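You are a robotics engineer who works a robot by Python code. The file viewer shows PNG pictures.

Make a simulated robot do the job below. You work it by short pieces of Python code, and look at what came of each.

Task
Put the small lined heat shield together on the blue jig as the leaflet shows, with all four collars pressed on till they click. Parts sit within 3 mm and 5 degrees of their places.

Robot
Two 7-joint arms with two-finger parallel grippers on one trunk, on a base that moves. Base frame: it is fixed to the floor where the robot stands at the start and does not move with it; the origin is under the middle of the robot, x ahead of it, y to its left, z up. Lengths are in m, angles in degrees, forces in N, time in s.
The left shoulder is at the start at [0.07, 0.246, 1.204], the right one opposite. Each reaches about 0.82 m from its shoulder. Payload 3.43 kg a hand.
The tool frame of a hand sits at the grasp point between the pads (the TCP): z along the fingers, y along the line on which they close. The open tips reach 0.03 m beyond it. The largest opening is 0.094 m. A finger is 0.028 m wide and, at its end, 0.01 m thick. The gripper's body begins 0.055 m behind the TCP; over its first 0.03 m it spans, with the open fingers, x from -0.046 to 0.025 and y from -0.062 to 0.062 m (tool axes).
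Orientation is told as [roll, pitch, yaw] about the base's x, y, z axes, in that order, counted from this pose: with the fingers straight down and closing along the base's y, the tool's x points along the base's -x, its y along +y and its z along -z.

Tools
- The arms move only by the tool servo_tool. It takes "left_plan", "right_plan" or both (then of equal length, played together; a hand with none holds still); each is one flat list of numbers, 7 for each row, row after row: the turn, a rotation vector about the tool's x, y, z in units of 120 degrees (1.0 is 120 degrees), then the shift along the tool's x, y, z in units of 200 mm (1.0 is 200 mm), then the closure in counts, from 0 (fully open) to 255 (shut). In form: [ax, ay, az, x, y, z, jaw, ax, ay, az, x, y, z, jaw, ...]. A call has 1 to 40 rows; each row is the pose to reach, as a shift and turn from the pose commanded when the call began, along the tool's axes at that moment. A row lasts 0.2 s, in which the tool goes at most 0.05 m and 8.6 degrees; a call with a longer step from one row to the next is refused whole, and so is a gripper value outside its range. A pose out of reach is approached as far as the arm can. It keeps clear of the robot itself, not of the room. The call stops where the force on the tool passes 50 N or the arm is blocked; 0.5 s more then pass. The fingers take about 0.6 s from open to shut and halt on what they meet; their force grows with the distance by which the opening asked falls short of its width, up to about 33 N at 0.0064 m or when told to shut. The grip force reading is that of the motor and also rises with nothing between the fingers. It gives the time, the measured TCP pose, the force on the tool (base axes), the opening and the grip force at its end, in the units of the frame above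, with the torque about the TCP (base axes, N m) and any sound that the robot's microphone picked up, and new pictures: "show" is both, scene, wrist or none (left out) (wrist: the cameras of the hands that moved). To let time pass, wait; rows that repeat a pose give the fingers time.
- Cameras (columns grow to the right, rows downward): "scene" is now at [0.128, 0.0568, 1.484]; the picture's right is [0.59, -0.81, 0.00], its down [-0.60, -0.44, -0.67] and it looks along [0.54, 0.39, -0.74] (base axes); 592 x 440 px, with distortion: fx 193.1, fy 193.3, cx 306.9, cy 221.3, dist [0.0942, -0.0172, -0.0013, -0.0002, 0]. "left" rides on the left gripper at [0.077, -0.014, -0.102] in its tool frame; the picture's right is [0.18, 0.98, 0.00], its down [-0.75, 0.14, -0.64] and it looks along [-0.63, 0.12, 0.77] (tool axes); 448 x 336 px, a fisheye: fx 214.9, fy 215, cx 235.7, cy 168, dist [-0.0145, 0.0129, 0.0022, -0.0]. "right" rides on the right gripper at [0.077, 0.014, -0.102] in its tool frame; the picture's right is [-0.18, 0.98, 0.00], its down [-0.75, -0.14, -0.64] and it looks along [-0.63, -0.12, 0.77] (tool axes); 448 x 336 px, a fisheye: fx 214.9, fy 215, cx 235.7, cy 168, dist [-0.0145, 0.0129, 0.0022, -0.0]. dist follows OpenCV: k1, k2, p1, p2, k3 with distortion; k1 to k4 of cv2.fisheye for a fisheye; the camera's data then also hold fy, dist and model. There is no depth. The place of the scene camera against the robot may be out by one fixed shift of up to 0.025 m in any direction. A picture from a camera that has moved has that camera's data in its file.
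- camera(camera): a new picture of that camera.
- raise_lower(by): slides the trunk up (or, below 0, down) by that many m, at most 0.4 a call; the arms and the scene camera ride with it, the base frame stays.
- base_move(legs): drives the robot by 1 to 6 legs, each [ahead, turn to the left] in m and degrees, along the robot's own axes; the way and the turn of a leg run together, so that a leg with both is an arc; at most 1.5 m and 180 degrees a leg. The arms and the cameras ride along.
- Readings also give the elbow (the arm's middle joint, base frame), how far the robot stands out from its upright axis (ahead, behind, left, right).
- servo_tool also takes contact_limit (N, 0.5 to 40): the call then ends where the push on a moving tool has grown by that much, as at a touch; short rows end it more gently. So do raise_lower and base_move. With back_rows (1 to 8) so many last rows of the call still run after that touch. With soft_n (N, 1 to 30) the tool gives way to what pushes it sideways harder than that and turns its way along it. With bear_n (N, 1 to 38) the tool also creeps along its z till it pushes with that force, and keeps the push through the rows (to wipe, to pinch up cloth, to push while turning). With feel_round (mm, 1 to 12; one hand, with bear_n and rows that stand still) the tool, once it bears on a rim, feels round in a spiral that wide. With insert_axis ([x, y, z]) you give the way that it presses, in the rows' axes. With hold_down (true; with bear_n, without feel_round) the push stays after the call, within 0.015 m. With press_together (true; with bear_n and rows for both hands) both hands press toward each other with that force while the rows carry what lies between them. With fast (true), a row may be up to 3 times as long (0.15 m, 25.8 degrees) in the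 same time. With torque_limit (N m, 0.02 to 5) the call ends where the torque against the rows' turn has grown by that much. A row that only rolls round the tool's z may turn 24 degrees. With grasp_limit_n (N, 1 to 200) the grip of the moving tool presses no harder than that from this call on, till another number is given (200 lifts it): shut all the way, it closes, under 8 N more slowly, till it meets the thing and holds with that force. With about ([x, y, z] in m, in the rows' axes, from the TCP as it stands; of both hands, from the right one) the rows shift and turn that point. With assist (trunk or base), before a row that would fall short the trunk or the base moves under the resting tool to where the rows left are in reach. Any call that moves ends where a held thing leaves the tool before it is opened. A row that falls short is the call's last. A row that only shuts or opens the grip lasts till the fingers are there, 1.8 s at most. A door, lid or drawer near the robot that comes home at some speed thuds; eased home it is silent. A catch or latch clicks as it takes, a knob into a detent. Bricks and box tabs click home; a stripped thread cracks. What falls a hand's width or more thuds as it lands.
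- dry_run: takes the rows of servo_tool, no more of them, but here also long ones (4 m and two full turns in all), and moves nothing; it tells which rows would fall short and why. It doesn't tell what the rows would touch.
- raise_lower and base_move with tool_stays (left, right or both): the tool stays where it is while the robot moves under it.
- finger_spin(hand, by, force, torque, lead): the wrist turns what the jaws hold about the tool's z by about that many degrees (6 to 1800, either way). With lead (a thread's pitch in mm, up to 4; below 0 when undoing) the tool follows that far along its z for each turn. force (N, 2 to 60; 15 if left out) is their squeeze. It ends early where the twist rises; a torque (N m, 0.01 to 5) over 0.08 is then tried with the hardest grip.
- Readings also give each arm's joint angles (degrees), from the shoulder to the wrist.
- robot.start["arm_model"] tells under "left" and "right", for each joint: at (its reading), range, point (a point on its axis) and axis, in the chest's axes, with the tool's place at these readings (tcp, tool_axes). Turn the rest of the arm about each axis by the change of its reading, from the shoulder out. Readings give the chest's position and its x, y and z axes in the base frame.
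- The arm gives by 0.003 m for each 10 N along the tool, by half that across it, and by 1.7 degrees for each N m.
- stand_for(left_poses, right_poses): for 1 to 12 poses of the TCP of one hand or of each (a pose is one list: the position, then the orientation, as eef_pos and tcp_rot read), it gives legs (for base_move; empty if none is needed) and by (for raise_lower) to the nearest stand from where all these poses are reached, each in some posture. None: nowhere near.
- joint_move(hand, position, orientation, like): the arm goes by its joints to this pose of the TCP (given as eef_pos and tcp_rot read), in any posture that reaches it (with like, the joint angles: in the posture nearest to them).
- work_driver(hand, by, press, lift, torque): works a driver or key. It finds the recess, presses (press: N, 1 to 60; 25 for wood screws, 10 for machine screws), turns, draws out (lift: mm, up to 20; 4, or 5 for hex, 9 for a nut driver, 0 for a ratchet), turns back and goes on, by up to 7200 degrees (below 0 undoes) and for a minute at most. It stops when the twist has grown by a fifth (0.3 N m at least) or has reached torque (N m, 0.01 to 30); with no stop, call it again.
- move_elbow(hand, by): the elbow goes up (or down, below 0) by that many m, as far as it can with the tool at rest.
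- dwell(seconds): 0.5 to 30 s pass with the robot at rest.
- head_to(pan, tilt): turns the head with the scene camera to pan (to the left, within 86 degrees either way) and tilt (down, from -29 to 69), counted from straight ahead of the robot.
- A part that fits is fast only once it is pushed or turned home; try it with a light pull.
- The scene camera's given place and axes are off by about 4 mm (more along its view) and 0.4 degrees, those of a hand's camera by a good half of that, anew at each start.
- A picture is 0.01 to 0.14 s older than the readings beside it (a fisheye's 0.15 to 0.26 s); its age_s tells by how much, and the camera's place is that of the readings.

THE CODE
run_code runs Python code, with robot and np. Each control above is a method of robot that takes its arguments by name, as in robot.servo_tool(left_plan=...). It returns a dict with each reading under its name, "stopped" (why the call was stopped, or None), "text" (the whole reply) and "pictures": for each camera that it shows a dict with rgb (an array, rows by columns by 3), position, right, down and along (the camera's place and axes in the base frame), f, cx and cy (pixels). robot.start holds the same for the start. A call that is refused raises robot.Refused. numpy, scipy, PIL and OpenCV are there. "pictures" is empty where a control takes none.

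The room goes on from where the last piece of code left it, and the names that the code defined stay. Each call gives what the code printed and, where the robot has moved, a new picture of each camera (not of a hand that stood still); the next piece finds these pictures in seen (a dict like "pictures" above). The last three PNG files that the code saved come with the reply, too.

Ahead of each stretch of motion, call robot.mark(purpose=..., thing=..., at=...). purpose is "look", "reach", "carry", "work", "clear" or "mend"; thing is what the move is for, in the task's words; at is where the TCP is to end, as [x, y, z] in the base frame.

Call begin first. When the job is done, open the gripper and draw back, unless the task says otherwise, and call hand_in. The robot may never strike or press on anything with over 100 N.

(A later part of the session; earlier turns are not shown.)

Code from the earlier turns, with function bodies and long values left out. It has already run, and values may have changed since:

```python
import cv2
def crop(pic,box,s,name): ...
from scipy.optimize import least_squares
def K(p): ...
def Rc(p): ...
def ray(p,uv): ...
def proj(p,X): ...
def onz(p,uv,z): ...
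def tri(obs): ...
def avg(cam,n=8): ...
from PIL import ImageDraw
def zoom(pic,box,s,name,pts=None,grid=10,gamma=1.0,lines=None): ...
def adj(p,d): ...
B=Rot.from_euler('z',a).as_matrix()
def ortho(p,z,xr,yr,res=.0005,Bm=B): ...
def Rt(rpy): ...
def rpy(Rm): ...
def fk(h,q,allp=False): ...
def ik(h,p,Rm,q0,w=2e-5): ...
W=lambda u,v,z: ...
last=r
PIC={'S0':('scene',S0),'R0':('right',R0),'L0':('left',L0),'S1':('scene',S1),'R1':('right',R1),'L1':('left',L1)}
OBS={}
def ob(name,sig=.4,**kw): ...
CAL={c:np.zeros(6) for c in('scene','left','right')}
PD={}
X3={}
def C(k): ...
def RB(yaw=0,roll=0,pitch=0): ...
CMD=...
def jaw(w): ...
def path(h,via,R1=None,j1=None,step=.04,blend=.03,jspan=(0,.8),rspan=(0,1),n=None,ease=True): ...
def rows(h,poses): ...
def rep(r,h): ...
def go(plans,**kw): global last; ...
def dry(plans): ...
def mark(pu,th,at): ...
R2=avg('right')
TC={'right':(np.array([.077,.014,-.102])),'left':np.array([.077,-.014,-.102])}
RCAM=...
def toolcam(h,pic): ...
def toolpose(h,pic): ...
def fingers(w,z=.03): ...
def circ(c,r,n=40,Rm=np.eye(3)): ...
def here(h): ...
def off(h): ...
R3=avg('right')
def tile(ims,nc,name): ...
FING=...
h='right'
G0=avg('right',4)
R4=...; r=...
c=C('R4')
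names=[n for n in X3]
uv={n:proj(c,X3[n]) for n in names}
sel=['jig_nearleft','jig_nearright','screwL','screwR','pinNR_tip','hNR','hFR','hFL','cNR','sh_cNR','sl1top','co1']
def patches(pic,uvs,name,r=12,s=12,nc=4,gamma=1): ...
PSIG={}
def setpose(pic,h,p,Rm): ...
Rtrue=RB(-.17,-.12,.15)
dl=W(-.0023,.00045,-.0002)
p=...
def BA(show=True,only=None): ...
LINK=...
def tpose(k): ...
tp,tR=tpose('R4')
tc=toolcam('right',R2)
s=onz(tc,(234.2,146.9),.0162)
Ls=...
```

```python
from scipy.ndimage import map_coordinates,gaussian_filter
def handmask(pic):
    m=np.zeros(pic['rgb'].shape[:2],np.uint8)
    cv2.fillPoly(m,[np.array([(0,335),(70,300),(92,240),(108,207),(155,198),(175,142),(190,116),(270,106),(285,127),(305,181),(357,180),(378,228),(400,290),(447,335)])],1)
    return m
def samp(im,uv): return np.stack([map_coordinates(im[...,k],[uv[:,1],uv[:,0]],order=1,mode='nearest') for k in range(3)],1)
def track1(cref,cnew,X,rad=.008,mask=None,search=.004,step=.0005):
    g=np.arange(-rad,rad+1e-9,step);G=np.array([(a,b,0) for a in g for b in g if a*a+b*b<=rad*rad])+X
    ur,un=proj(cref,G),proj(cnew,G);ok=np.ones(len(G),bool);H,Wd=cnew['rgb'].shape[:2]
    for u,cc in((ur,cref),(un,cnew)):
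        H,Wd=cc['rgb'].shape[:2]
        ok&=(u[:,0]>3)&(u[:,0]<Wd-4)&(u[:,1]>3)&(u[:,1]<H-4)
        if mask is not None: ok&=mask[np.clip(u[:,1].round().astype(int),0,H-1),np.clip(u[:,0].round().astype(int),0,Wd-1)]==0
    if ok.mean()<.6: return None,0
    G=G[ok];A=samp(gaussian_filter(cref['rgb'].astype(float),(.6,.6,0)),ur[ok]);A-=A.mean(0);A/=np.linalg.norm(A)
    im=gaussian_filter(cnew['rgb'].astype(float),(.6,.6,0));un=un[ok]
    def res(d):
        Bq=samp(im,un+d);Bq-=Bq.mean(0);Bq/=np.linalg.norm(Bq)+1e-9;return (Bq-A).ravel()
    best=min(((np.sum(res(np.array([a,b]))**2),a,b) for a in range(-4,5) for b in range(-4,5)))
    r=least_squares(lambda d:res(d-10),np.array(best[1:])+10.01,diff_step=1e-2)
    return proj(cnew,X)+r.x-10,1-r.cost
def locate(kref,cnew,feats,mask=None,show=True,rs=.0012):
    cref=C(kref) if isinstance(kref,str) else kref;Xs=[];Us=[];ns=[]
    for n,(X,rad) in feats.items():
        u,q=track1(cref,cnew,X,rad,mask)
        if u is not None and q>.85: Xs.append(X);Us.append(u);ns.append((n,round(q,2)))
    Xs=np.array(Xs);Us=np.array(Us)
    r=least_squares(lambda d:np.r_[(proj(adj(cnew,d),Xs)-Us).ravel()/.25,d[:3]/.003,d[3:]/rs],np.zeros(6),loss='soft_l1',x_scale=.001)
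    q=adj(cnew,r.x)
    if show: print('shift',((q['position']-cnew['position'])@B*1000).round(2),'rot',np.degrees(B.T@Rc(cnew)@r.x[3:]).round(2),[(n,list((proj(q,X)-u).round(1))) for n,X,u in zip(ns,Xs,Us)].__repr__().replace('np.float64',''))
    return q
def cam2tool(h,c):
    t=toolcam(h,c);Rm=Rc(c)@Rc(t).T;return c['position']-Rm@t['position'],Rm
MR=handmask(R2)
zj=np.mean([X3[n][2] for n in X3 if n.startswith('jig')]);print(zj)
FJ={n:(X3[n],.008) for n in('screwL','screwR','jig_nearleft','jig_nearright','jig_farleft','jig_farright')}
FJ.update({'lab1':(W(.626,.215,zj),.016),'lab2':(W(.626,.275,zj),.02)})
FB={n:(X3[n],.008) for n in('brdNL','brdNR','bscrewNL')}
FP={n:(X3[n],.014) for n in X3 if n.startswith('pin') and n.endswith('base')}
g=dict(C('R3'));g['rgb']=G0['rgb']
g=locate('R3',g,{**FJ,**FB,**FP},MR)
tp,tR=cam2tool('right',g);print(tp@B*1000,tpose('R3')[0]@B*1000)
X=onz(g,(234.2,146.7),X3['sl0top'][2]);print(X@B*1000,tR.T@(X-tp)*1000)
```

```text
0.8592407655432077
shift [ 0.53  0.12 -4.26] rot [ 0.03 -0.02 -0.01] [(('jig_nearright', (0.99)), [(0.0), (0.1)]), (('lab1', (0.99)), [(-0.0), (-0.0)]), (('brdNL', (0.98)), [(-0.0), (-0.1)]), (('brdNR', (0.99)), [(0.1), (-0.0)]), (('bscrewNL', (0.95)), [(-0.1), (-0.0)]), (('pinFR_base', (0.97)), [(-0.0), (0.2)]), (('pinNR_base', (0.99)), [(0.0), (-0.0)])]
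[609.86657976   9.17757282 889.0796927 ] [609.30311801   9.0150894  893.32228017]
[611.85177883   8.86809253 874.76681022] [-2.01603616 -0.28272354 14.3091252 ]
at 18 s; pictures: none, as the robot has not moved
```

```python
n=robot.camera(camera='right');print(n['text'],n.keys()); n=n['pictures']['right'];print(n['age_s'],R4['age_s'],R3['age_s'],G0['age_s'],toolpose('right',n)[0]@B*1000)
for im in(n['rgb'],seen['right']['rgb']):
    g=dict(C('R4'));g['rgb']=im
    g=locate('R4',g,{**FJ,**FB,**FP},MR)
print({k:(Rc(PIC[k][1])@PD[k][:3]@B*1000).round(1) for k in PD})
```

```text
taken dict_keys(['stopped', 'text', 'taken', 'pictures'])
0.213 0.213 0.227 0.23 [645.68906726 336.02120136 968.3215119 ]
shift [-0. -0. -0.] rot [ 0. -0. -0.] [(('screwR', (1.0)), [(0.0), (0.0)]), (('jig_nearleft', (1.0)), [(-0.0), (0.0)]), (('jig_nearright', (1.0)), [(-0.0), (-0.0)]), (('lab1', (1.0)), [(0.0), (0.0)]), (('lab2', (1.0)), [(-0.0), (0.0)]), (('brdNL', (1.0)), [(0.0), (-0.0)]), (('bscrewNL', (1.0)), [(-0.0), (-0.0)]), (('pinNL_base', (1.0)), [(0.0), (-0.0)]), (('pinNR_base', (1.0)), [(0.0), (-0.0)])]
shift [-0.   -0.01 -0.01] rot [ 0. -0.  0.] [(('screwR', (1.0)), [(-0.0), (-0.0)]), (('jig_nearleft', (1.0)), [(-0.0), (-0.0)]), (('jig_nearright', (1.0)), [(0.0), (0.0)]), (('lab1', (1.0)), [(-0.0), (0.0)]), (('lab2', (1.0)), [(-0.0), (0.0)]), (('brdNL', (1.0)), [(0.0), (0.0)]), (('bscrewNL', (1.0)), [(0.0), (-0.0)]), (('pinNL_base', (1.0)), [(0.0), (0.0)]), (('pinNR_base', (1.0)), [(-0.0), (0.0)])]
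{'S0': array([ 0.4, -0.2,  0.5]), 'R0': array([0. , 0.1, 0.2]), 'L0': array([0.2, 1.1, 0. ]), 'S1': array([-0.2,  0.3, -0.5]), 'R1': array([-0.1,  0.4, -0.7]), 'L1': array([0.1, 0.2, 0.7]), 'R2': array([ 0.1, -0.4, -0.3]), 'R3': array([-0.3,  0. ,  1.1]), 'R4': array([-0.3, -0.7, -0.7])}
at 18 s; pictures: none, as the robot has not moved
```

```python
r=robot.dwell(seconds=.5);rep(r,'right')
R4b=avg('right');print(R4b['age_s'],toolpose('right',R4b)[0]@B*1000)
g=dict(C('R4'));g['rgb']=R4b['rgb']
g=locate('R4',g,{**FJ,**FB,**FP},MR)
zoom(R4b,(205,80,265,165),12,'b.png',lines=Ls,gamma=.7)
```

```text
right t 18.2 meas [647.6 334.4 967.9] cmd [645.7 334.5 967.8] rot [-0.1  0.1 -0.2] F [-0.1  0.  -0.2] T [0.04 0.02 0.  ] open 0.0127 33.0 q [117.7, -2.8, 59.7, 99.0, 98.6, 68.0, -112.3] chest z 1.2043 stop None
    {'left_mean force': [0.24, -0.29, -0.07], 'right_mean force': [-0.05, -0.12, -0.42]}
0.225 [645.73385736 336.17319177 968.23290951]
shift [ 0.81  2.3  -0.4 ] rot [ 0.    0.01 -0.01] [(('screwR', (0.96)), [(-0.1), (-0.1)]), (('jig_nearleft', (0.99)), [(0.0), (-0.1)]), (('jig_nearright', (1.0)), [(0.1), (-0.0)]), (('lab1', (1.0)), [(0.1), (0.0)]), (('lab2', (1.0)), [(0.1), (-0.0)]), (('brdNL', (0.99)), [(-0.1), (-0.0)]), (('bscrewNL', (0.93)), [(-0.0), (0.2)]), (('pinNL_base', (0.98)), [(-0.1), (0.2)]), (('pinNR_base', (0.98)), [(0.0), (-0.1)])]
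at 18 s; pictures: scene, b.png
```

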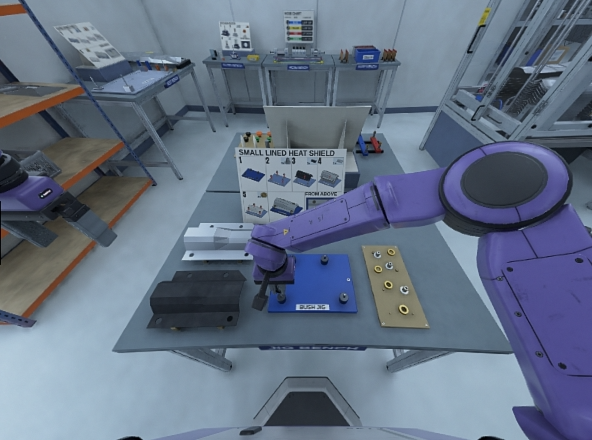

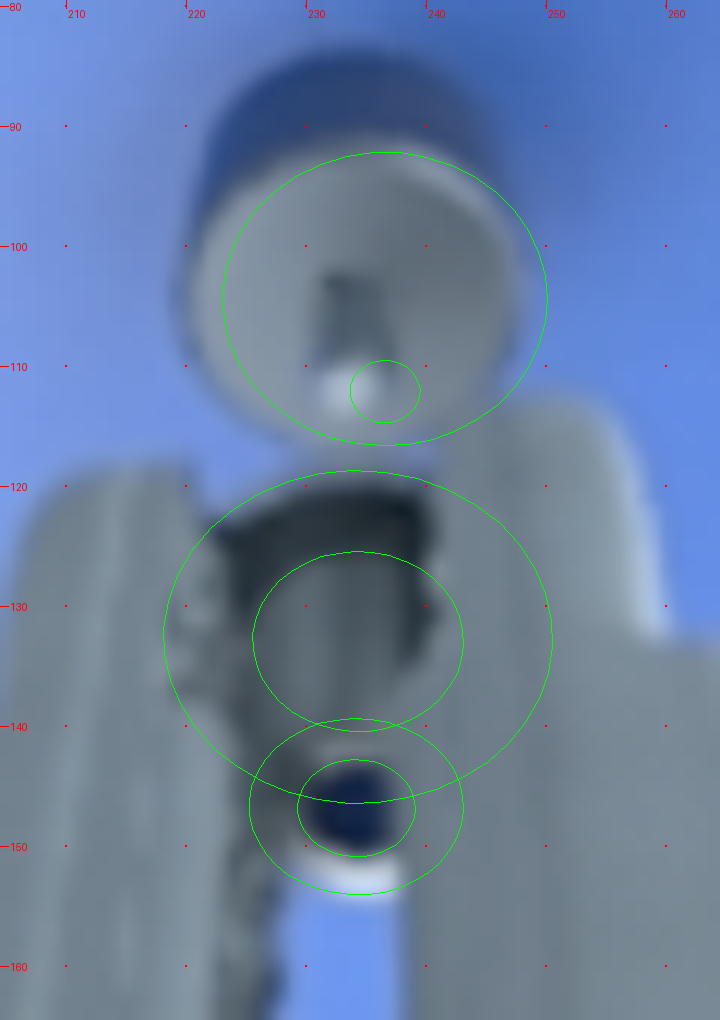

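```python
def shifted(img,pose,d):
    q=dict(pose);q['rgb']=img['rgb'];q['position']=pose['position']+d;return q
PIC['R2']=('right',shifted(R2,R2,W(0,0,.0025)));PSIG['R2']=.001
PIC['R3']=('right',shifted(R3,G0,-W(.00053,.00012,-.00426)))
PIC['R4']=('right',shifted(R4,R4b,-W(.00081,.0023,-.0004)))
PSIG['R3']=PSIG['R4']=.0008
BA(only=('pin','sl','co','h','jig','brd'))
print({k:(Rc(PIC[k][1])@PD[k][:3]@B*1000).round(1) for k in PD})
def feats():
    global FJ,FB,FP,zj
    zj=np.mean([X3[n][2] for n in X3 if n.startswith('jig')])
    FJ={n:(X3[n],.008) for n in('screwL','screwR','jig_nearleft','jig_nearright','jig_farleft','jig_farright')}
    FJ.update({'lab1':(W(.626,.215,zj),.016),'lab2':(W(.626,.275,zj),.02)})
    FB={n:(X3[n],.008) for n in X3 if n.startswith(('brd','bscrew'))}
    FP={n:(X3[n],.014) for n in X3 if n.startswith('pin') and n.endswith('base')}
feats()
g=locate('R3',adj(G0,CAL['right']),{**FJ,**FB,**FP},MR)
tp,tR=cam2tool('right',g);print(tp@B*1000)
X=onz(g,(234.2,146.7),X3['sl0top'][2]);sT=tR.T@(X-tp);print('sleeve top in tool',sT*1000)
g=locate('R4',adj(R4b,CAL['right']),{**FJ,**FB,**FP},MR)
tp,tR=cam2tool('right',g);print(tp@B*1000,rpy(B.T@tR)); print('pin in tool',tR.T@(X3['pinNL_tip']-tp)*1000, proj(g,X3['pinNL_tip']))
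```

```text
scene [-4.2  1.6  6.2 -2.1  4.4 -2.9] [1.9 2.  1.5 2.5 2.3 1.6]
left [-3.9  0.2  0.9 -4.8  2.4  1.9] [0.5 0.6 1.1 2.4 2.1 1.5]
right [ 1.5  0.2 -0.3 -4.   0.5 -1.6] [0.3 0.5 1.2 2.1 1.5 1.3]
rms 0.5001161108740698 fing [-0.5  0.5 -0. ]
jig_nearleft [613.8 373.5 859.7] [1.  0.8 2. ] 0.6
jig_farleft [810.7 373.8 861.3] [1.3 1.  2. ] 0.3
jig_nearright [613.1 104.7 858.9] [0.9 0.7 1.5] 1.1
jig_farright [810.2 105.2 862.1] [1.3 0.8 2. ] 0.5
pinNL_tip [646.2 334.6 902.7] [0.8 0.6 1.2] 0.4
pinNL_base [646.2 334.6 886.4] [0.8 0.6 1.3] 0.2
pinFR_tip [777.6 194.6 902.7] [0.9 0.6 1.3] 0.4
pinFR_base [777.6 194.6 886.4] [0.9 0.6 1.3] 0.7
pinFL_base [777.9 309.3 886.4] [0.9 0.7 1.3] 0.3
brdNL [577.8  45.1 854.8] [0.9 0.6 1.8] 0.4
brdNR [578.4 -89.8 855. ] [1.1 0.8 1.8] 0.6
sl0 [610.7   9.9 860.7] [0.9 0.6 1.6] 0.7
co0 [621.9 -30.9 864.4] [0.9 0.7 1.4] 0.3
hNR [591.3 474.7 876.1] [0.9 0.8 1.5] 0.4
hNL [592.1 664.3 876.1] [1.1 1.1 1.5] 0.7
pinNR_base [646.4 144.9 886.4] [0.8 0.6 1.3] 0.7
sl1 [681.5 -55.1 860.7] [1.2 1.  1.6] 0.3
co1 [696.4  -9.  864.4] [1.  0.6 1.4] 0.3
sl2 [765.6 -32.2 860.7] [1.3 1.  1.6] 0.1
co2 [751.3   9.6 864.4] [1.2 0.9 1.4] 0.5
sl3 [809.9  -2.8 860.7] [1.3 1.  1.6] 0.2
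co3 [821.  -55.  864.4] [1.4 1.1 1.4] 0.5
hFL [723.6 637.7 876.1] [1.2 1.1 1.5] 0.3
hFR [723.2 524.4 876.1] [1.1 1.  1.5] 0.4
pinNR_tip [646.4 144.9 902.7] [0.8 0.6 1.2] 0.3
pinFL_tip [778.  309.3 902.7] [0.9 0.7 1.3] 0.4
sl0top [612.1   9.7 875.9] [0.9 0.5 1.4] 0.4
sl1top [681.9 -55.2 875.9] [1.1 1.  1.4] 0.2
sl2top [765.5 -32.3 875.9] [1.3 1.1 1.4] 0.3
sl3top [810.3  -3.4 875.9] [1.3 1.  1.4] 0.0
{'S0': array([ 0.5, -0.1,  0.6]), 'R0': array([0.3, 0.5, 0.8]), 'L0': array([0.4, 0.9, 0.3]), 'S1': array([-0.4,  0.4, -0.6]), 'R1': array([-0.3,  0.4, -0.3]), 'L1': array([-0.2, -0.2,  0.7]), 'R2': array([ 0.1, -0. , -0.8]), 'R3': array([-0.5, -0.7, -0.1]), 'R4': array([ 0.1, -0.7, -0.6])}
shift [-0.49 -0.73 -0.18] rot [ 0.03 -0.03 -0.01] [(('jig_nearright', (0.99)), [(-0.0), (0.1)]), (('brdNL', (0.98)), [(-0.0), (-0.1)]), (('brdNR', (0.99)), [(0.1), (0.0)]), (('bscrewNL', (0.94)), [(-0.0), (-0.1)]), (('pinFR_base', (0.98)), [(0.0), (0.2)]), (('pinNR_base', (0.99)), [(0.0), (-0.0)])]
[609.36743104   9.40704479 891.06410403]
sleeve top in tool [-2.52577427 -0.34898686 15.12020572]
shift [ 0.02 -0.71 -0.51] rot [ 0.    0.01 -0.03] [(('screwR', (0.95)), [(-0.1), (-0.1)]), (('jig_nearleft', (0.99)), [(0.0), (-0.1)]), (('jig_nearright', (1.0)), [(0.1), (-0.1)]), (('lab1', (1.0)), [(0.1), (0.0)]), (('lab2', (1.0)), [(0.1), (0.0)]), (('brdNL', (0.99)), [(-0.2), (-0.0)]), (('bscrewNL', (0.95)), [(-0.1), (0.1)]), (('pinNL_base', (0.98)), [(-0.1), (0.2)]), (('pinNR_base', (0.98)), [(0.0), (-0.0)])]
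[645.72235577 335.42467937 967.71336996] [-0.07375477  0.14689015 -0.10135659]
pin in tool [-0.62524878 -0.69414398 65.00684094] [233.76653493 112.01675901]
at 18 s; pictures: none, as the robot has not moved
```

```python
def line(h,pts_steps,R1=None,j=None,start=None):
    p,Rm,j0=start or CMD[h];out=[]
    for q,st in pts_steps:
        n=max(1,int(np.ceil(np.linalg.norm(q-p)/st-1e-6)))
        out+=[[p+(q-p)*k/n,Rm if R1 is None else R1,j0 if j is None else j] for k in range(1,n+1)];p=q
    return out
def settle(h,n=4):
    r=robot.dwell(seconds=.5);p=avg(h,n);print('  settled',(toolpose(h,p)[0]@B*1000).round(1),'eef',(np.array(r[h+'_eef_pos'])@B*1000).round(1),'F',(np.array(r[h+'_mean force'])@B).round(1));return p
Z=lambda z:np.array([0,0,z])
h='right'
bot=tp+tR@np.array([sT[0],sT[1],.0356]);d=X3['pinNL_tip']-bot;print(d@B*1000)
p=CMD[h][0]+d
mark('carry','first sleeve',p-Z(.0163))
r=go({h:line(h,[(p+Z(.016),.005),(p+Z(.004),.004),(p-Z(.004),.0016),(p-Z(.013),.003),(p-Z(.018),.0012)])},contact_limit=3)
print(r['text'][:300])
R5=settle(h)
g=locate('R4',adj(R5,CAL['right']),{**FJ,**FB},MR);tp5,tR5=cam2tool(h,g);print(tp5@B*1000,tR5.T@(X3['pinNL_base']-tp5)*1000)
zoom(R5,(195,85,275,175),10,'b.png',gamma=.7)
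```

```text
[ -1.97658323  -0.37951518 -29.40140322]
right t 21.4 meas [645.5 334.3 934.5] cmd [645.5 334.3 934.5] rot [-0.   0.2 -0.1] F [-1.5  0.9 -0.2] T [0.   0.01 0.  ] open 0.0127 33.1 q [114.7, -4.7, 56.7, 98.2, 97.5, 63.8, -109.8] chest z 1.2044 stop stopped in row 13 (right hand): the force on the tool changed by as much as was asked; the commanded pose now lies on the row's line, as far along as the tool got
    {"right joints allow a turn about the tool's z of": [260.0, -60.0], 'stopped in row 13 (right hand)': "the force on the tool changed by as much as was asked; the commanded pose now lies on the row's line, as far along as the tool got"}
time_s: 21.4
left_eef_pos: [0.5094, 0.81, 1.1834]
left_tcp_rot: [0.0, 0.0, 11.4]
left_wrist_force: [0.4, -0.4, -0.5]
left_wrist_torque: [0.01, -0.01, 0.0]
left_opening: 0.0942
left_gripper_force: 0.1
left_joint angles: [163.2, -12.7, -43.4, 109.7, 45.2, -80.4, -26.6]
left_elbow: [0.3448, 0.5321, 1.4
  settled [644.7 336.2 935.4] eef [645.7 334.2 935. ] F [-2.   1.5  0.3]
shift [-0.4  -2.02 -1.25] rot [-0.01 -0.01 -0.05] [(('screwR', (0.93)), [(-0.2), (0.1)]), (('jig_nearleft', (0.97)), [(-0.1), (0.1)]), (('jig_nearright', (0.99)), [(-0.1), (0.0)]), (('lab1', (0.99)), [(0.0), (-0.0)]), (('lab2', (0.99)), [(0.2), (-0.1)]), (('brdNL', (0.98)), [(-0.3), (0.2)]), (('bscrewNL', (0.92)), [(2.0), (-1.3)])]
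[644.29538459 334.1471743  934.2037476 ] [-2.0174691   0.47919597 47.82098011]
at 22 s; pictures: scene, right, b.png
```

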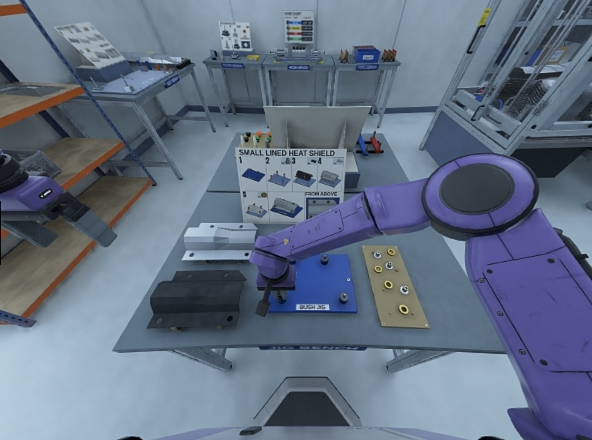

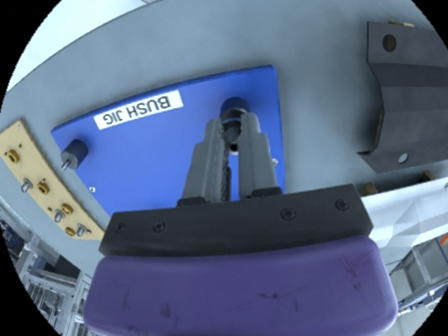

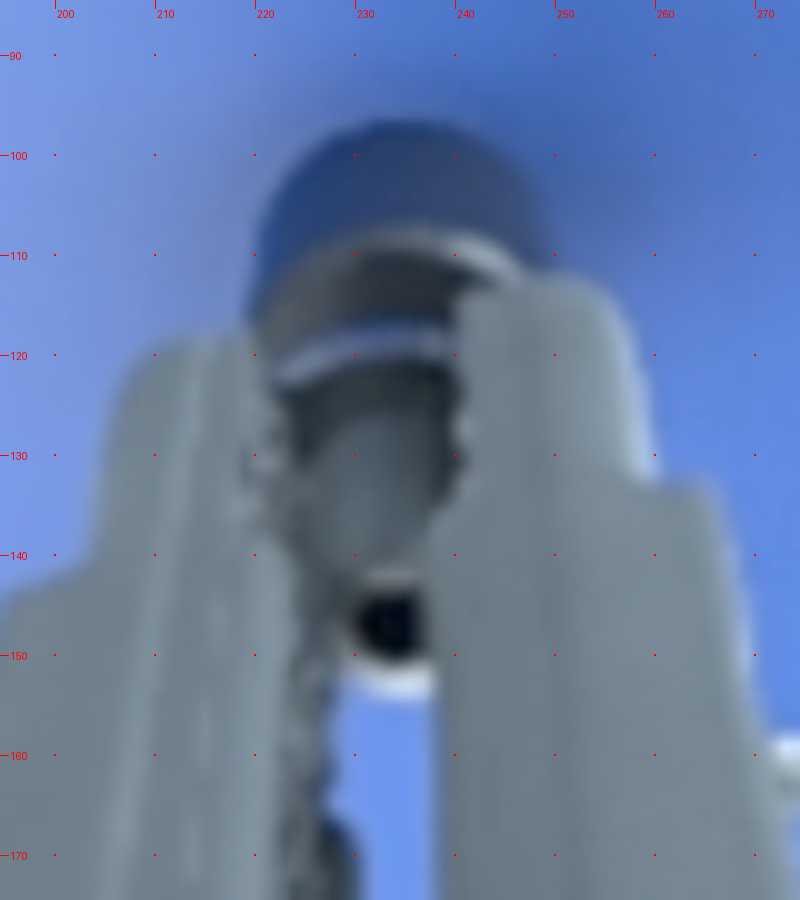

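```python
def go(plans,**kw):
    global last
    r=robot.servo_tool(**{h+'_plan':rows(h,ps) for h,ps in plans.items()},**kw); last=r
    for h,ps in plans.items():
        m=np.array(r[h+'_eef_pos']);prev=CMD[h]
        CMD[h]=[np.array(ps[-1][0]),ps[-1][1],ps[-1][2]]
        if 'bear_n' in kw or 'soft_n' in kw: CMD[h][0]=m
        elif r['stopped']:
            L=[prev]+list(ps);best=None
            for a,b in zip(L[:-1],L[1:]):
                e=b[0]-a[0];t=np.clip((m-a[0])@e/(e@e+1e-14),0,1);q=a[0]+t*e
                if best is None or np.linalg.norm(q-m)<best[0]: best=(np.linalg.norm(q-m),[q,b[1],b[2]])
            CMD[h]=best[1]
        rep(r,h)
    return r
def rep(r,h):
    m=np.array(r[h+'_eef_pos'])
    print(h,'t',r['time_s'],'meas',(m@B*1000).round(1),'cmd',(CMD[h][0]@B*1000).round(1),'rot',rpy(B.T@Rt(r[h+'_tcp_rot'])).round(2),'F',(np.array(r[h+'_wrist_force'])@B).round(1),'T',(np.array(r[h+'_wrist_torque'])@B).round(2),'open',r[h+'_opening'],r[h+'_gripper_force'],'q',r[h+'_joint angles'],'chest z',r['chest position'][2],'stop',(r['stopped'] or '')[:110])
    ex={k:v for k,v in r.items() if k not in robot.start and 'allow a turn' not in k and not k.startswith('stopped in')}
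    if ex: print('   ',ex)
h='right'
CMD[h][0]=np.r_[p[:2],.935]
q=CMD[h][0]+W(-.0006,.0005,0)
r=go({h:line(h,[(q-Z(.002),.002),(q-Z(.009),.0025),(q-Z(.016),.0012)])},contact_limit=5)
R5=settle(h)
g=locate('R4',adj(R5,CAL['right']),{**FJ},MR);tp5,tR5=cam2tool(h,g);print(tp5@B*1000,tR5.T@(X3['pinNL_base']-tp5)*1000)
zoom(R5,(195,85,275,175),10,'b.png',gamma=.7)
```

```text
right t 24.9 meas [645.4 334.6 923.5] cmd [643.1 334.6 923.5] rot [-0.1  0.2 -0.2] F [0.  0.2 0.5] T [-0.01  0.02 -0.02] open 0.0127 32.9 q [113.4, -5.4, 55.8, 97.7, 96.6, 62.8, -108.8] chest z 1.2043 stop stopped in row 11 (right hand): the force on the tool changed by as much as was asked; the commanded pose now 
  settled [644.3 335.3 922.8] eef [645.4 334.6 923.5] F [ 0.1 -0.2  0. ]
shift [-0.34 -0.5  -0.43] rot [ 0.02 -0.02 -0.05] [(('screwR', (0.91)), [(-0.1), (0.3)]), (('jig_nearleft', (0.98)), [(0.0), (0.3)]), (('jig_nearright', (0.99)), [(0.2), (-0.2)]), (('lab1', (0.99)), [(-0.1), (-0.1)]), (('lab2', (0.99)), [(-0.0), (-0.1)])]
[643.99767522 334.78430886 922.35553926] [-2.32098365 -0.07686812 35.96913686]
at 25 s; pictures: scene, right, b.png
```

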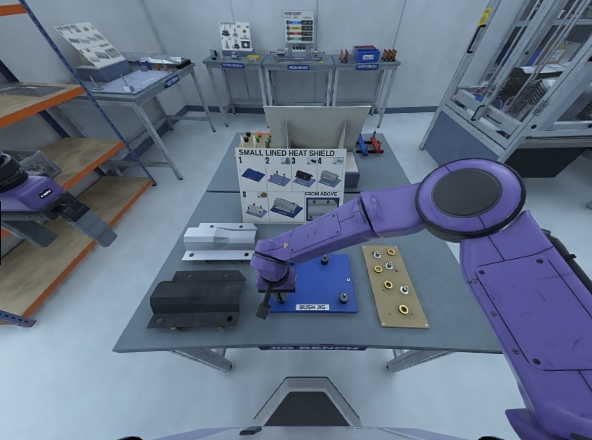

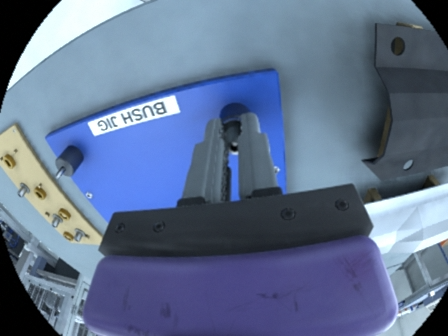

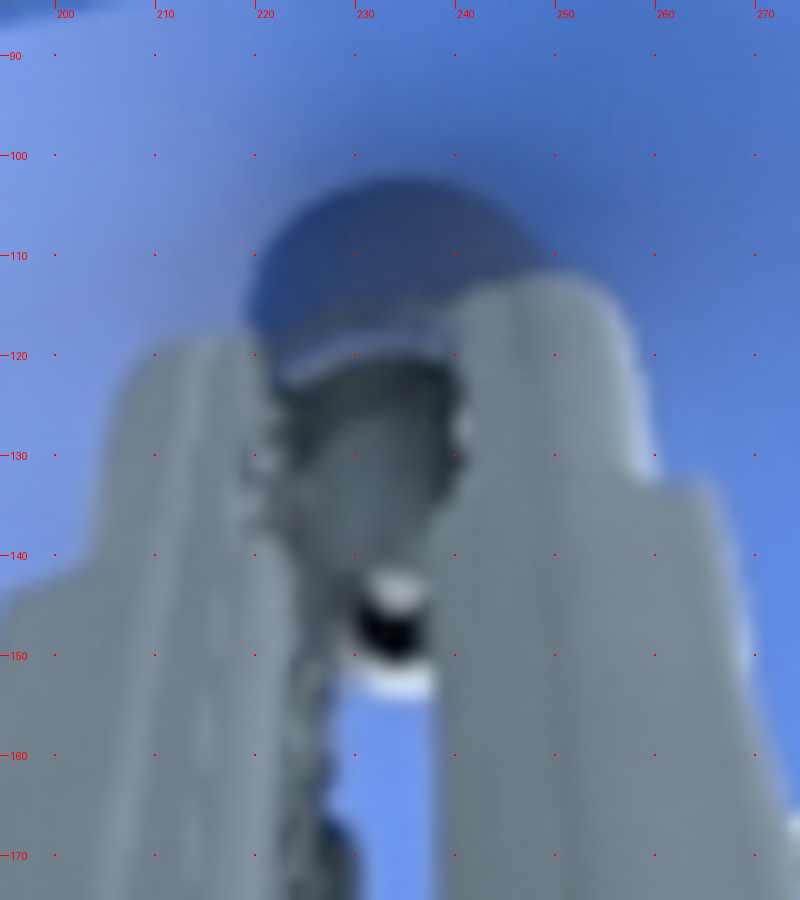

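```python
for s,r1 in(((396,270.5),(113,71)),((382.7,289.8),(126.5,32)),((412.3,313.5),(92.8,15.3)),((372.2,252.8),(147.7,90))):
    print('peg',(tri([(C('S1'),s),(C('R1'),r1)])[0]@B*1000).round(0))
def chain(h,*fns):
    c=CMD[h];out=[]
    try:
        for f in fns: out+=f();CMD[h]=out[-1]
    finally: CMD[h]=c
    return out
h='right';p=CMD[h][0].copy()
mark('clear','first sleeve',p+Z(.03))
go({h:[[p,CMD[h][1],jaw(.03)]]})
tg=W(.6825,-.0552,.8915)
mark('reach','second sleeve',tg)
r=go({h:path(h,[np.r_[p[:2],.975],np.r_[tg[:2],.965],tg],RB(0),blend=.035)})
R6=settle(h)
g=locate('R3',adj(R6,CAL['right']),{**FJ,**FB},MR);tp,tR=cam2tool(h,g);print(tp@B*1000,tR.T@(X3['sl1top']-tp)*1000)
zoom(R6,(195,95,275,175),10,'b.png',lines=[proj(g,circ(X3['sl1top'],.0033))])
```

```text
peg [752. -57. 850.]
peg [682.   8. 853.]
peg [612. -56. 855.]
peg [823.   9. 851.]
right t 25.9 meas [645.6 334.8 923.4] cmd [643.1 334.6 923.5] rot [-0.1  0.1 -0.2] F [-0.1 -1.2  0.4] T [-0.02 -0.01  0.  ] open 0.0295 0.0 q [113.4, -5.5, 55.8, 97.6, 96.5, 62.8, -108.8] chest z 1.2044 stop 
    {'left_mean force': [0.18, -0.11, 0.11], 'right_mean force': [-0.07, 0.14, 0.01]}
right t 29.8 meas [685.3 -55.  889.1] cmd [682.5 -55.2 891.5] rot [ 0.2 -0.1  0. ] F [ 0.5 -0.1 -0.3] T [-0.01  0.   -0.02] open 0.0295 0.1 q [131.0, 53.9, 18.4, 118.3, 81.3, 56.0, -147.7] chest z 1.2046 stop 
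  settled [684.1 -56.5 888.8] eef [685.4 -55.1 889.1] F [0.5 0.1 0.1]
Traceback (most recent call last):
  File "code25", line 17, in <module>
    g=locate('R3',adj(R6,CAL['right']),{**FJ,**FB},MR);tp,tR=cam2tool(h,g);print(tp@B*1000,tR.T@(X3['sl1top']-tp)*1000)
  File "code19", line 29, in locate
    r=least_squares(lambda d:np.r_[(proj(adj(cnew,d),Xs)-Us).ravel()/.25,d[:3]/.003,d[3:]/rs],np.zeros(6),loss='soft_l1',x_scale=.001)
  File "code19", line 29, in <lambda>
    r=least_squares(lambda d:np.r_[(proj(adj(cnew,d),Xs)-Us).ravel()/.25,d[:3]/.003,d[3:]/rs],np.zeros(6),loss='soft_l1',x_scale=.001)
                                    ~~~~^^^^^^^^^^^^^^^^
  File "code2", line 22, in proj
    return o[0] if np.ndim(X)==1 else o
           ~^^^
IndexError: index 0 is out of bounds for axis 0 with size 0
at 30 s; pictures: scene, right
```

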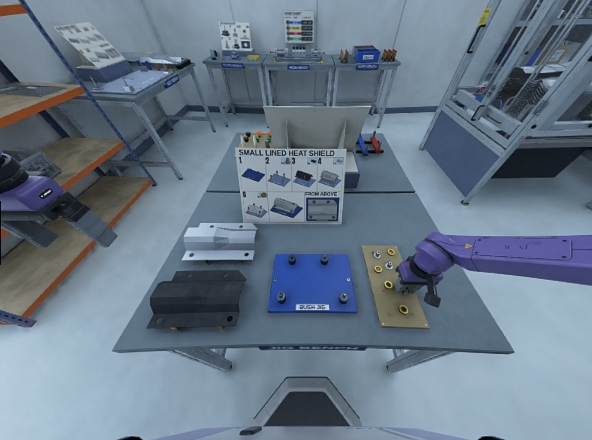

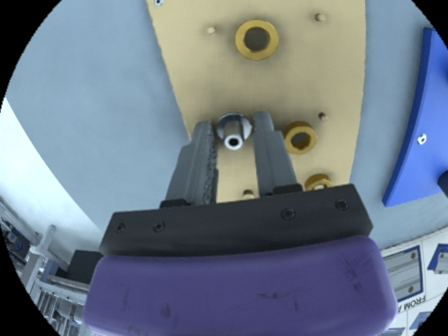

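```python
PIC['R6']=('right',R6)
c=C('R6')
patches(R6,{n:proj(c,X3[n]) for n in('sl1top','co0','co1','co2','screwR','jig_nearright')},'a.png',r=24,s=9,nc=3)
```

```text
at 30 s; pictures: a.png
```

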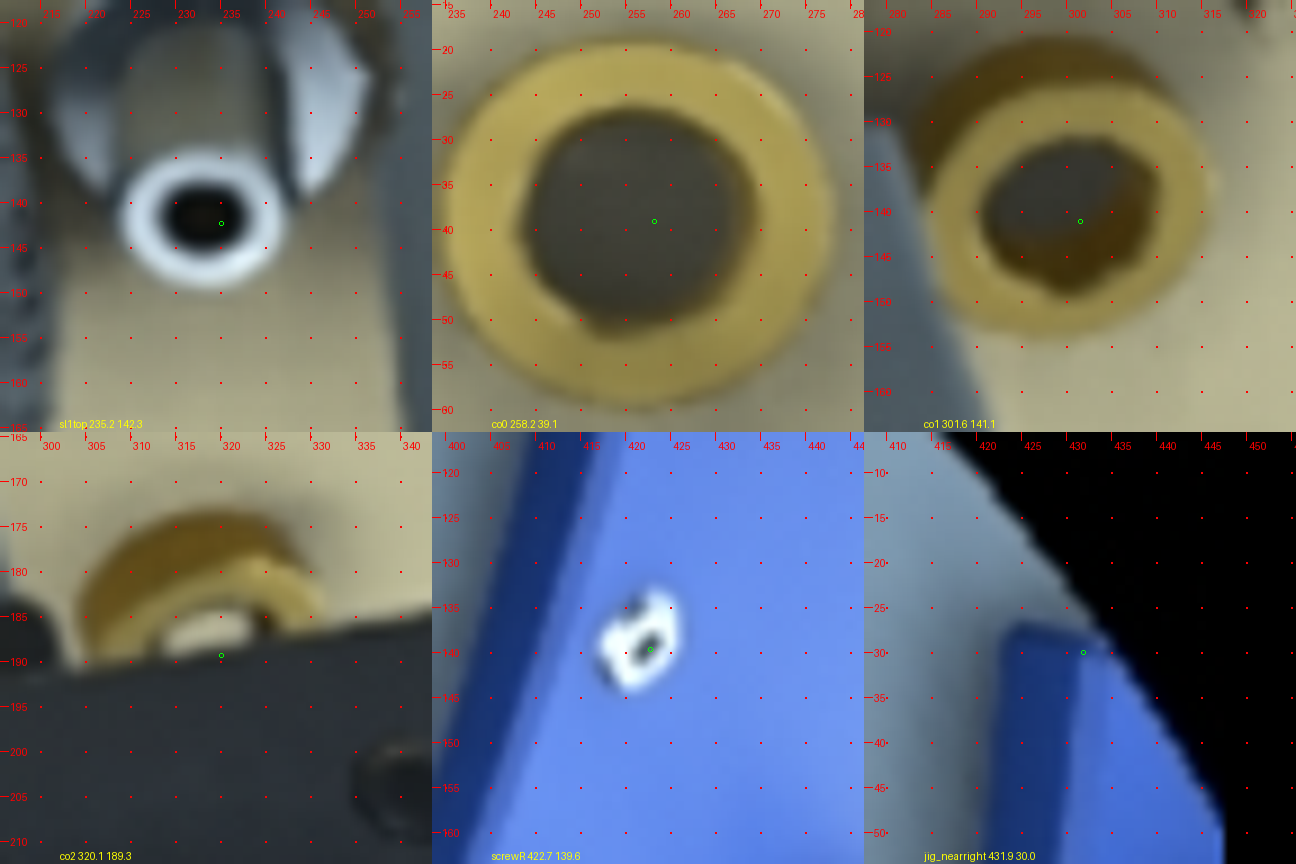

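```python
ob('sl1top',sig=.2,R6=(233.1,141.8));ob('co0',sig=.3,R6=(256.5,39));ob('co1',sig=.3,R6=(300.3,139.9));ob('screwR',R6=(422.3,139.6))
BA(only=('pin','sl','co'));feats()
tp,tR=tpose('R6');s=tR.T@(X3['sl1top']-tp);print(tp@B*1000,s*1000)
h='right'
p=CMD[h][0]+tR@np.array([0,s[1],s[2]-.015])
mark('reach','second sleeve',p)
r=go({h:[[p,CMD[h][1],jaw(.028)],[p,CMD[h][1],jaw(.018)],[p,CMD[h][1],255]]})
G1=avg(h,4)
FC={n:(X3[n],.014) for n in('co0','co1','co2','co3')}
g1=locate('R6',adj(G1,CAL[h]),{**FJ,**FB,**FC},MR)
if .006<r['right_opening']<.015:
    tg=W(.6464,.145,.969)+W(s[0]-.001,0,0)
    mark('carry','second sleeve',W(.6464,.145,.922))
    r=go({h:chain(h,lambda:line(h,[(p+Z(.016),.008)]),lambda:path(h,[p+Z(.078),tg],blend=.04))})
    R7=settle(h);PIC['R7']=(h,R7);c=C('R7')
    a=zoom(G1,(205,85,265,165),9,None,gamma=.7);b=zoom(R7,(205,85,265,165),9,None,gamma=.7,pts=[proj(c,X3[n]) for n in X3 if n.startswith('pin')]);tile([a,b],2,'a.png')
    patches(R7,{n:proj(c,X3[n]) for n in('screwL','screwR','jig_nearright','co0','co1','bscrewNL')},'b.png',r=15,s=12,nc=3)
```

```text
scene [-4.2  1.7  6.1 -2.2  4.7 -2.8] [1.9 2.  1.4 2.5 2.3 1.6]
left [-3.9  0.2  0.9 -4.7  2.3  2. ] [0.5 0.6 1.1 2.4 2.1 1.5]
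right [ 1.6  0.2 -0.3 -4.   0.2 -1.6] [0.3 0.5 1.2 2.  1.5 1.3]
rms 0.5015957553597435 fing [-0.5  0.5 -0. ]
pinNL_tip [646.2 334.6 902.5] [0.8 0.6 1.2] 0.4
pinNL_base [646.2 334.6 886.2] [0.8 0.6 1.3] 0.2
pinFR_tip [777.7 194.5 902.5] [0.9 0.6 1.2] 0.4
pinFR_base [777.7 194.4 886.2] [0.9 0.6 1.3] 0.7
pinFL_base [778.  309.2 886.2] [0.9 0.7 1.3] 0.3
sl0 [610.7   9.7 860.5] [0.9 0.5 1.5] 0.7
co0 [622.1 -31.2 864. ] [0.8 0.5 1.3] 0.3
pinNR_base [646.4 144.8 886.2] [0.8 0.5 1.3] 0.7
sl1 [681.4 -55.4 860.5] [1.1 0.9 1.5] 0.3
co1 [696.1  -9.3 864. ] [0.9 0.6 1.3] 0.3
sl2 [765.6 -32.4 860.5] [1.2 1.  1.5] 0.1
co2 [751.4   9.3 864. ] [1.2 0.9 1.3] 0.5
sl3 [810.   -3.1 860.5] [1.3 1.  1.5] 0.2
co3 [821.1 -55.4 864. ] [1.3 1.  1.3] 0.5
pinNR_tip [646.4 144.8 902.5] [0.8 0.5 1.2] 0.3
pinFL_tip [778.  309.2 902.5] [0.9 0.7 1.2] 0.4
sl0top [612.1   9.5 875.6] [0.8 0.5 1.4] 0.4
sl1top [681.9 -55.9 875.6] [0.9 0.6 1.4] 0.2
sl2top [765.6 -32.6 875.6] [1.2 1.  1.4] 0.3
sl3top [810.4  -3.7 875.6] [1.3 1.  1.4] 0.0
[684.42395808 -55.87423549 889.0915647 ] [ 2.4879213  -0.08887861 13.46028359]
right t 31.4 meas [684.9 -55.9 890.6] cmd [682.5 -55.3 893. ] rot [ 0.2 -0.1  0. ] F [ 0.3 -0.2  0.7] T [0.   0.   0.01] open 0.0232 33.0 q [131.4, 54.0, 18.2, 118.5, 81.2, 56.1, -147.7] chest z 1.2046 stop 
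    {'left_mean force': [0.23, -0.21, 0.08], 'right_mean force': [0.0, -0.23, 0.29]}
shift [ 0.18 -1.76 -0.88] rot [-0.03 -0.01  0.06] [(('screwR', (0.99)), [(0.4), (-0.0)]), (('jig_nearright', (0.99)), [(-0.5), (0.2)]), (('jig_farright', (0.99)), [(0.1), (-0.2)]), (('co0', (0.99)), [(-0.2), (-0.1)]), (('co1', (0.99)), [(0.2), (0.2)])]
at 31 s; pictures: scene, right
```

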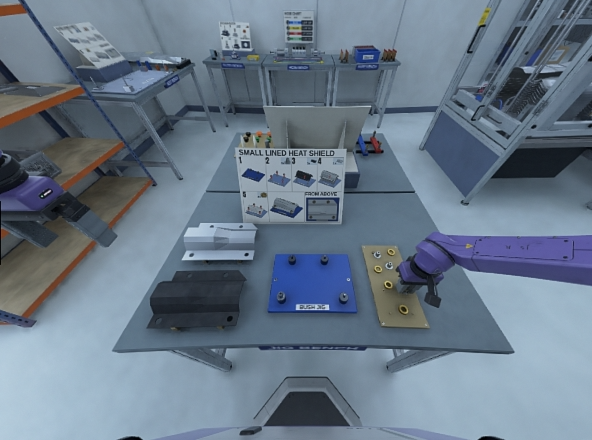

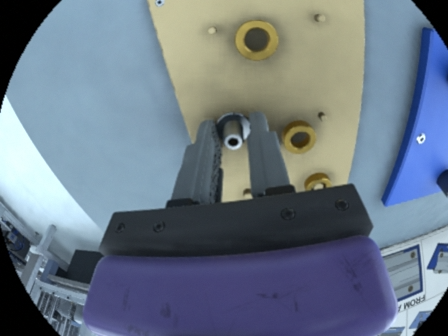

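```python
h='right';p0=CMD[h][0].copy();p=p0+Z(.003)+W(-.001,0,0);Rm=CMD[h][1]
mark('mend','second sleeve',p)
r=go({h:[[p0,Rm,jaw(.029)],[p,Rm,jaw(.029)],[p,Rm,jaw(.029)],[p,Rm,jaw(.018)],[p,Rm,255]]})
G1=avg(h,4)
g1=locate('R6',adj(G1,CAL[h]),{**FJ,**FB,**FC},MR);print(cam2tool(h,g1)[0]@B*1000)
if .006<r['right_opening']<.015:
    tg=W(.6464,.145,.970)
    mark('carry','second sleeve',W(.6464,.145,.922))
    r=go({h:chain(h,lambda:line(h,[(p+Z(.016),.008)]),lambda:path(h,[p+Z(.076),tg],blend=.04))})
    R7=settle(h);PIC['R7']=(h,R7);c=C('R7')
    a=zoom(G1,(205,85,265,165),9,None,gamma=.7);b=zoom(R7,(205,85,265,165),9,None,gamma=.7,pts=[proj(c,X3[n]) for n in X3 if n.startswith('pin')]);tile([a,b],2,'a.png')
    patches(R7,{n:proj(c,X3[n]) for n in('screwL','screwR','jig_nearright','co0','co1','bscrewNL')},'b.png',r=15,s=12,nc=3)
```

```text
right t 32.7 meas [683.3 -56.1 892.7] cmd [681.5 -55.3 896. ] rot [ 0.2 -0.1  0. ] F [ 0.7  0.6 -0.2] T [-0.   -0.01 -0.01] open 0.0127 33.0 q [132.0, 54.3, 17.9, 118.9, 81.3, 56.5, -147.9] chest z 1.2046 stop 
    {'left_mean force': [0.05, 0.06, 0.29], 'right_mean force': [0.01, -0.01, -0.03]}
shift [-1.12  0.94 -1.33] rot [ 0.   -0.04  0.05] [(('screwR', (0.99)), [(0.4), (-0.1)]), (('jig_nearright', (0.97)), [(-2.1), (1.0)]), (('jig_farright', (1.0)), [(0.2), (0.0)]), (('co0', (0.99)), [(-0.3), (-0.1)]), (('co1', (0.99)), [(0.3), (-0.0)])]
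[683.39652321 -55.95238642 892.78669154]
right t 35.6 meas [648.8 144.3 968.3] cmd [646.4 145.  970. ] rot [ 0.2 -0.1  0. ] F [ 0.6  0.2 -0.2] T [ 0.02 -0.    0.03] open 0.0127 33.2 q [129.0, 29.2, 44.2, 125.7, 91.1, 62.1, -120.0] chest z 1.2037 stop 
  settled [648.4 145.5 969.4] eef [649.  144.5 968.2] F [ 0.3 -0.4 -0.2]
at 36 s; pictures: scene, right, a.png, b.png
```

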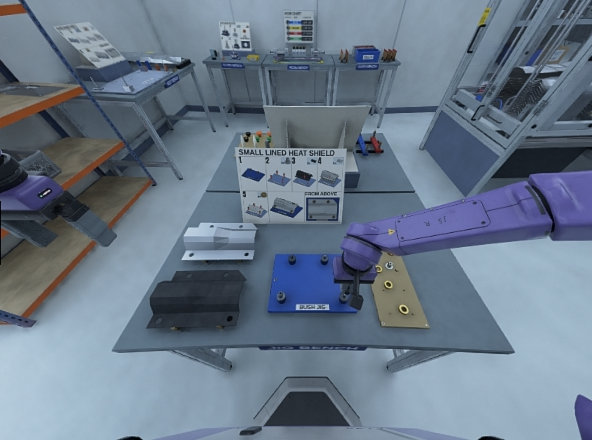

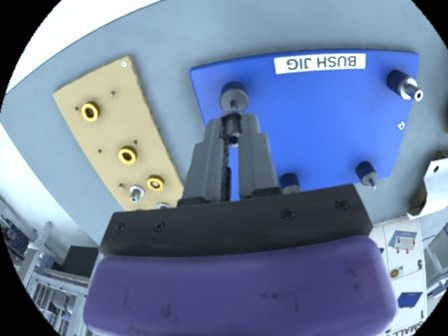

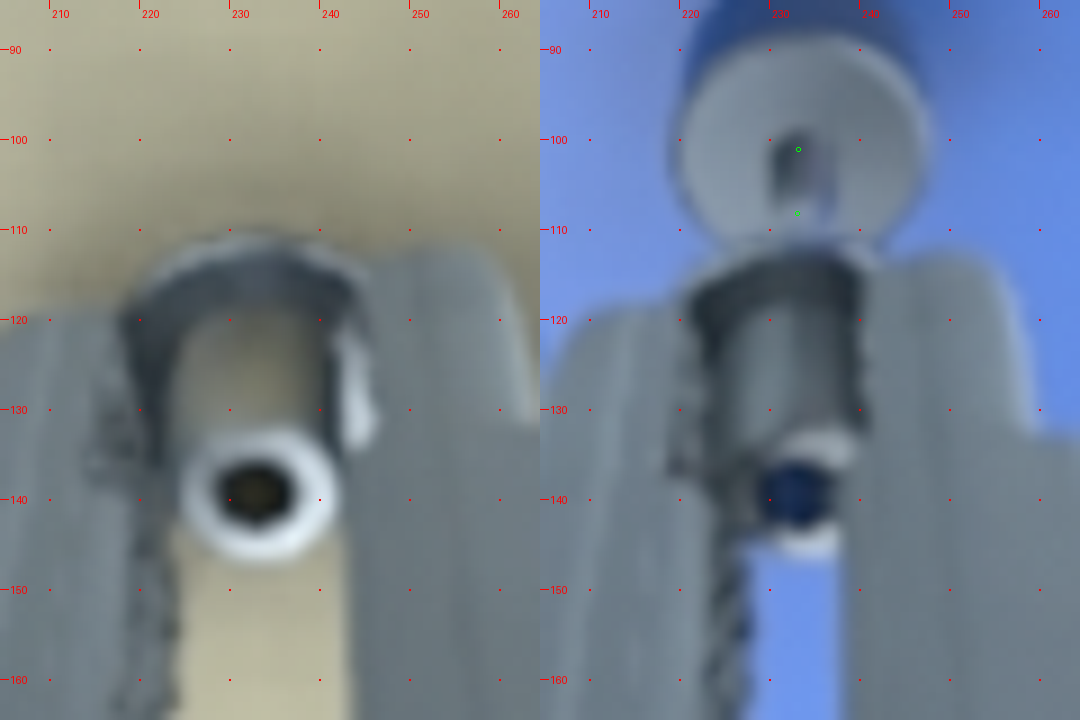

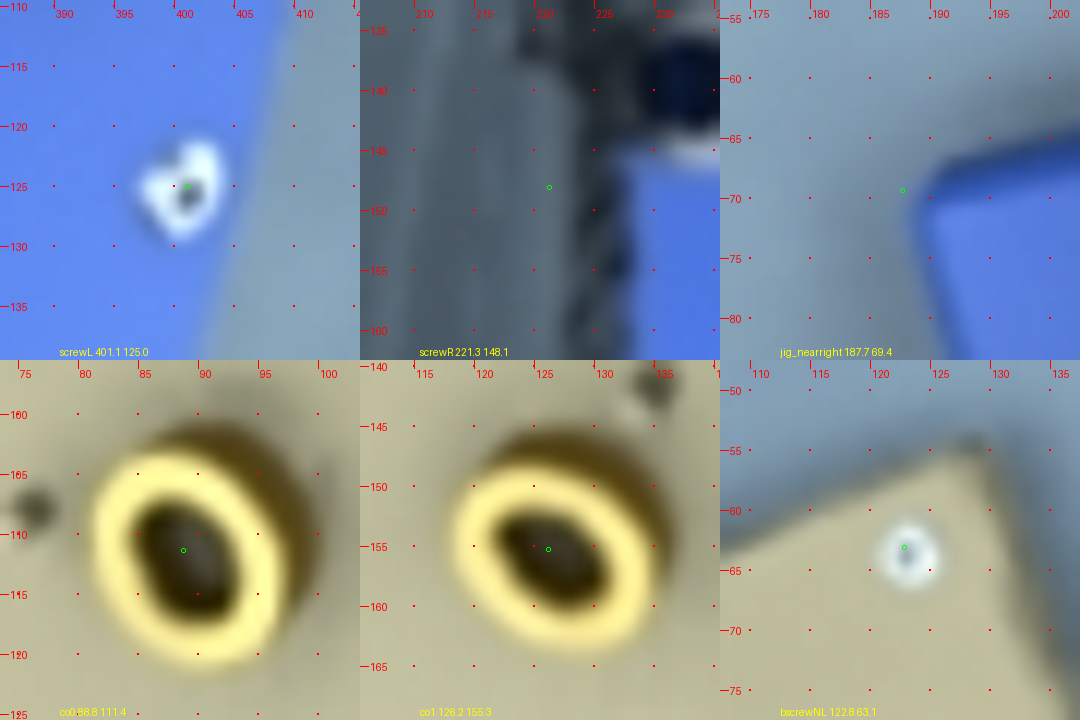

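```python
def fitcirc(c,X,rad,ang=(0,360),win=.0015,sign=0,free=True,n=72,valid=None,ch=None):
    im=gaussian_filter(c['rgb'].astype(float),(.5,.5,0));X=np.array(X,float);t=np.radians(np.linspace(ang[0],ang[1],n,endpoint=False))
    D=np.c_[np.cos(t),np.sin(t),0*t]@B.T
    for it in range(3):
        rs=rad+np.linspace(-win,win,41);Pts=[];Wt=[]
        for dd in D:
            uv=proj(c,X+rs[:,None]*dd)
            if valid is not None and not valid(*uv[20]): continue
            v=samp(im,uv);v=v.mean(1) if ch is None else v@np.array(ch)
            gq=gaussian_filter(np.gradient(v),1.5);gq=np.abs(gq) if sign==0 else gq*sign
            k=np.argmax(gq)
            if 1<k<39 and gq[k]>0:
                w=np.clip(gq-.6*gq[k],0,None)*(np.abs(np.arange(41)-k)<10);Pts.append((X+(w@rs/w.sum())*dd)[:2]);Wt.append(gq[k])
        Pts=np.array(Pts);Wt=np.sqrt(np.clip(np.array(Wt)/np.median(Wt),0,1))
        r=least_squares(lambda x:np.r_[Wt*(np.linalg.norm(Pts-x[:2],axis=1)-x[2])/.0002,(x[2]-rad)/(1 if free else 1e-6)],np.r_[X[:2],rad],loss='soft_l1',x_scale=.001)
        X[:2]=r.x[:2];rad=r.x[2]
    return X,rad,np.sqrt(np.mean(r.fun**2))*.2
c4=locate('R4',adj(R4b,CAL['right']),{**FJ,**FB,**FP},MR,show=False)
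for cc,n in((c4,'pinNL_base'),(C('R7'),'pinNR_base')):
    X,rad,e=fitcirc(cc,X3[n],.0125,(70,290),sign=-1,ch=[1,0,0]);print(n,X@B*1000,rad,e,proj(cc,X),proj(cc,X3[n]))
ob('pinNR_base',sig=.2,R7=proj(cc,X))
for n in('co0','co1'):
    X,rad,e=fitcirc(cc,X3[n],.012,sign=-1,ch=[1,1,-1]);print(n,X@B*1000,rad,e,proj(cc,X));ob(n,sig=.25,R7=proj(cc,X))
ob('screwL',R7=(401.2,125.6));ob('bscrewNL',R7=(123,63.7));del OBS['jig_nearright']['R2']
BA(only=('pin','sl','co'));feats()
tp,tR=tpose('R7');tc=toolcam('right',R2)
sT=onz(tc,(233.1,139.5),.0172);print(sT*1000,tR.T@(X3['pinNR_tip']-tp)*1000,rpy(B.T@tR))
```

```text
pinNL_base [646.30434456 335.43990135 886.1723677 ] 0.012934187028509557 0.2592112126067679 [234.88664602 104.51859707] [233.94690217 104.5639564 ]
pinNR_base [646.90287054 145.83890389 886.2030331 ] 0.012947936743097858 0.16505171796414372 [234.43782432 101.37193309] [233.24389322 101.07123118]
co0 [623.26002484 -31.65945396 864.0335426 ] 0.012354734271373761 0.2669219515430103 [ 88.96750007 112.28920123]
co1 [697.56222103  -9.54035369 864.03722444] 0.01250157830355781 0.39930795931078467 [126.48547636 156.12230781]
scene [-4.5  1.5  6.1 -2.1  4.9 -3. ] [1.9 2.  1.4 2.5 2.3 1.6]
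left [-3.9  0.2  0.9 -4.8  2.3  1.9] [0.5 0.6 1.1 2.4 2.  1.5]
right [ 1.5  0.2 -0.2 -3.9  0.3 -1.6] [0.3 0.5 1.2 1.9 1.5 1.3]
rms 0.5027409558922864 fing [-0.5  0.5 -0. ]
pinNL_tip [646.3 334.7 902.6] [0.8 0.5 1.2] 0.4
pinNL_base [646.3 334.7 886.1] [0.8 0.5 1.2] 0.2
pinFR_tip [777.8 194.6 902.6] [0.9 0.6 1.2] 0.4
pinFR_base [777.8 194.6 886.1] [0.9 0.6 1.2] 0.6
pinFL_base [778.1 309.3 886.1] [0.9 0.7 1.2] 0.3
sl0 [610.6   9.8 860.6] [0.9 0.5 1.5] 0.7
co0 [622.3 -31.2 864.3] [0.8 0.5 1.3] 0.5
pinNR_base [646.4 145.1 886.1] [0.7 0.5 1.2] 0.8
sl1 [681.6 -55.3 860.6] [1.1 0.9 1.5] 0.3
co1 [696.2  -9.2 864.3] [0.9 0.5 1.3] 0.3
sl2 [765.7 -32.3 860.6] [1.2 1.  1.5] 0.2
co2 [751.4   9.4 864.3] [1.1 0.9 1.3] 0.5
sl3 [810.1  -3.  860.6] [1.3 1.  1.5] 0.2
co3 [821.2 -55.2 864.3] [1.3 1.  1.3] 0.5
pinNR_tip [646.4 145.1 902.6] [0.7 0.5 1.2] 0.4
pinFL_tip [778.1 309.3 902.6] [0.9 0.7 1.2] 0.3
sl0top [612.1   9.6 875.7] [0.8 0.5 1.3] 0.3
sl1top [682.1 -55.9 875.7] [0.9 0.6 1.3] 0.3
sl2top [765.7 -32.6 875.7] [1.2 1.  1.3] 0.3
sl3top [810.6  -3.7 875.7] [1.3 1.  1.3] 0.0
[ 1.87284864 -0.26517695 17.2       ] [ 1.7096301   0.14098756 66.22792546] [ 0.14453988 -0.08409681 -0.03731042]
at 36 s; pictures: none, as the robot has not moved
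```

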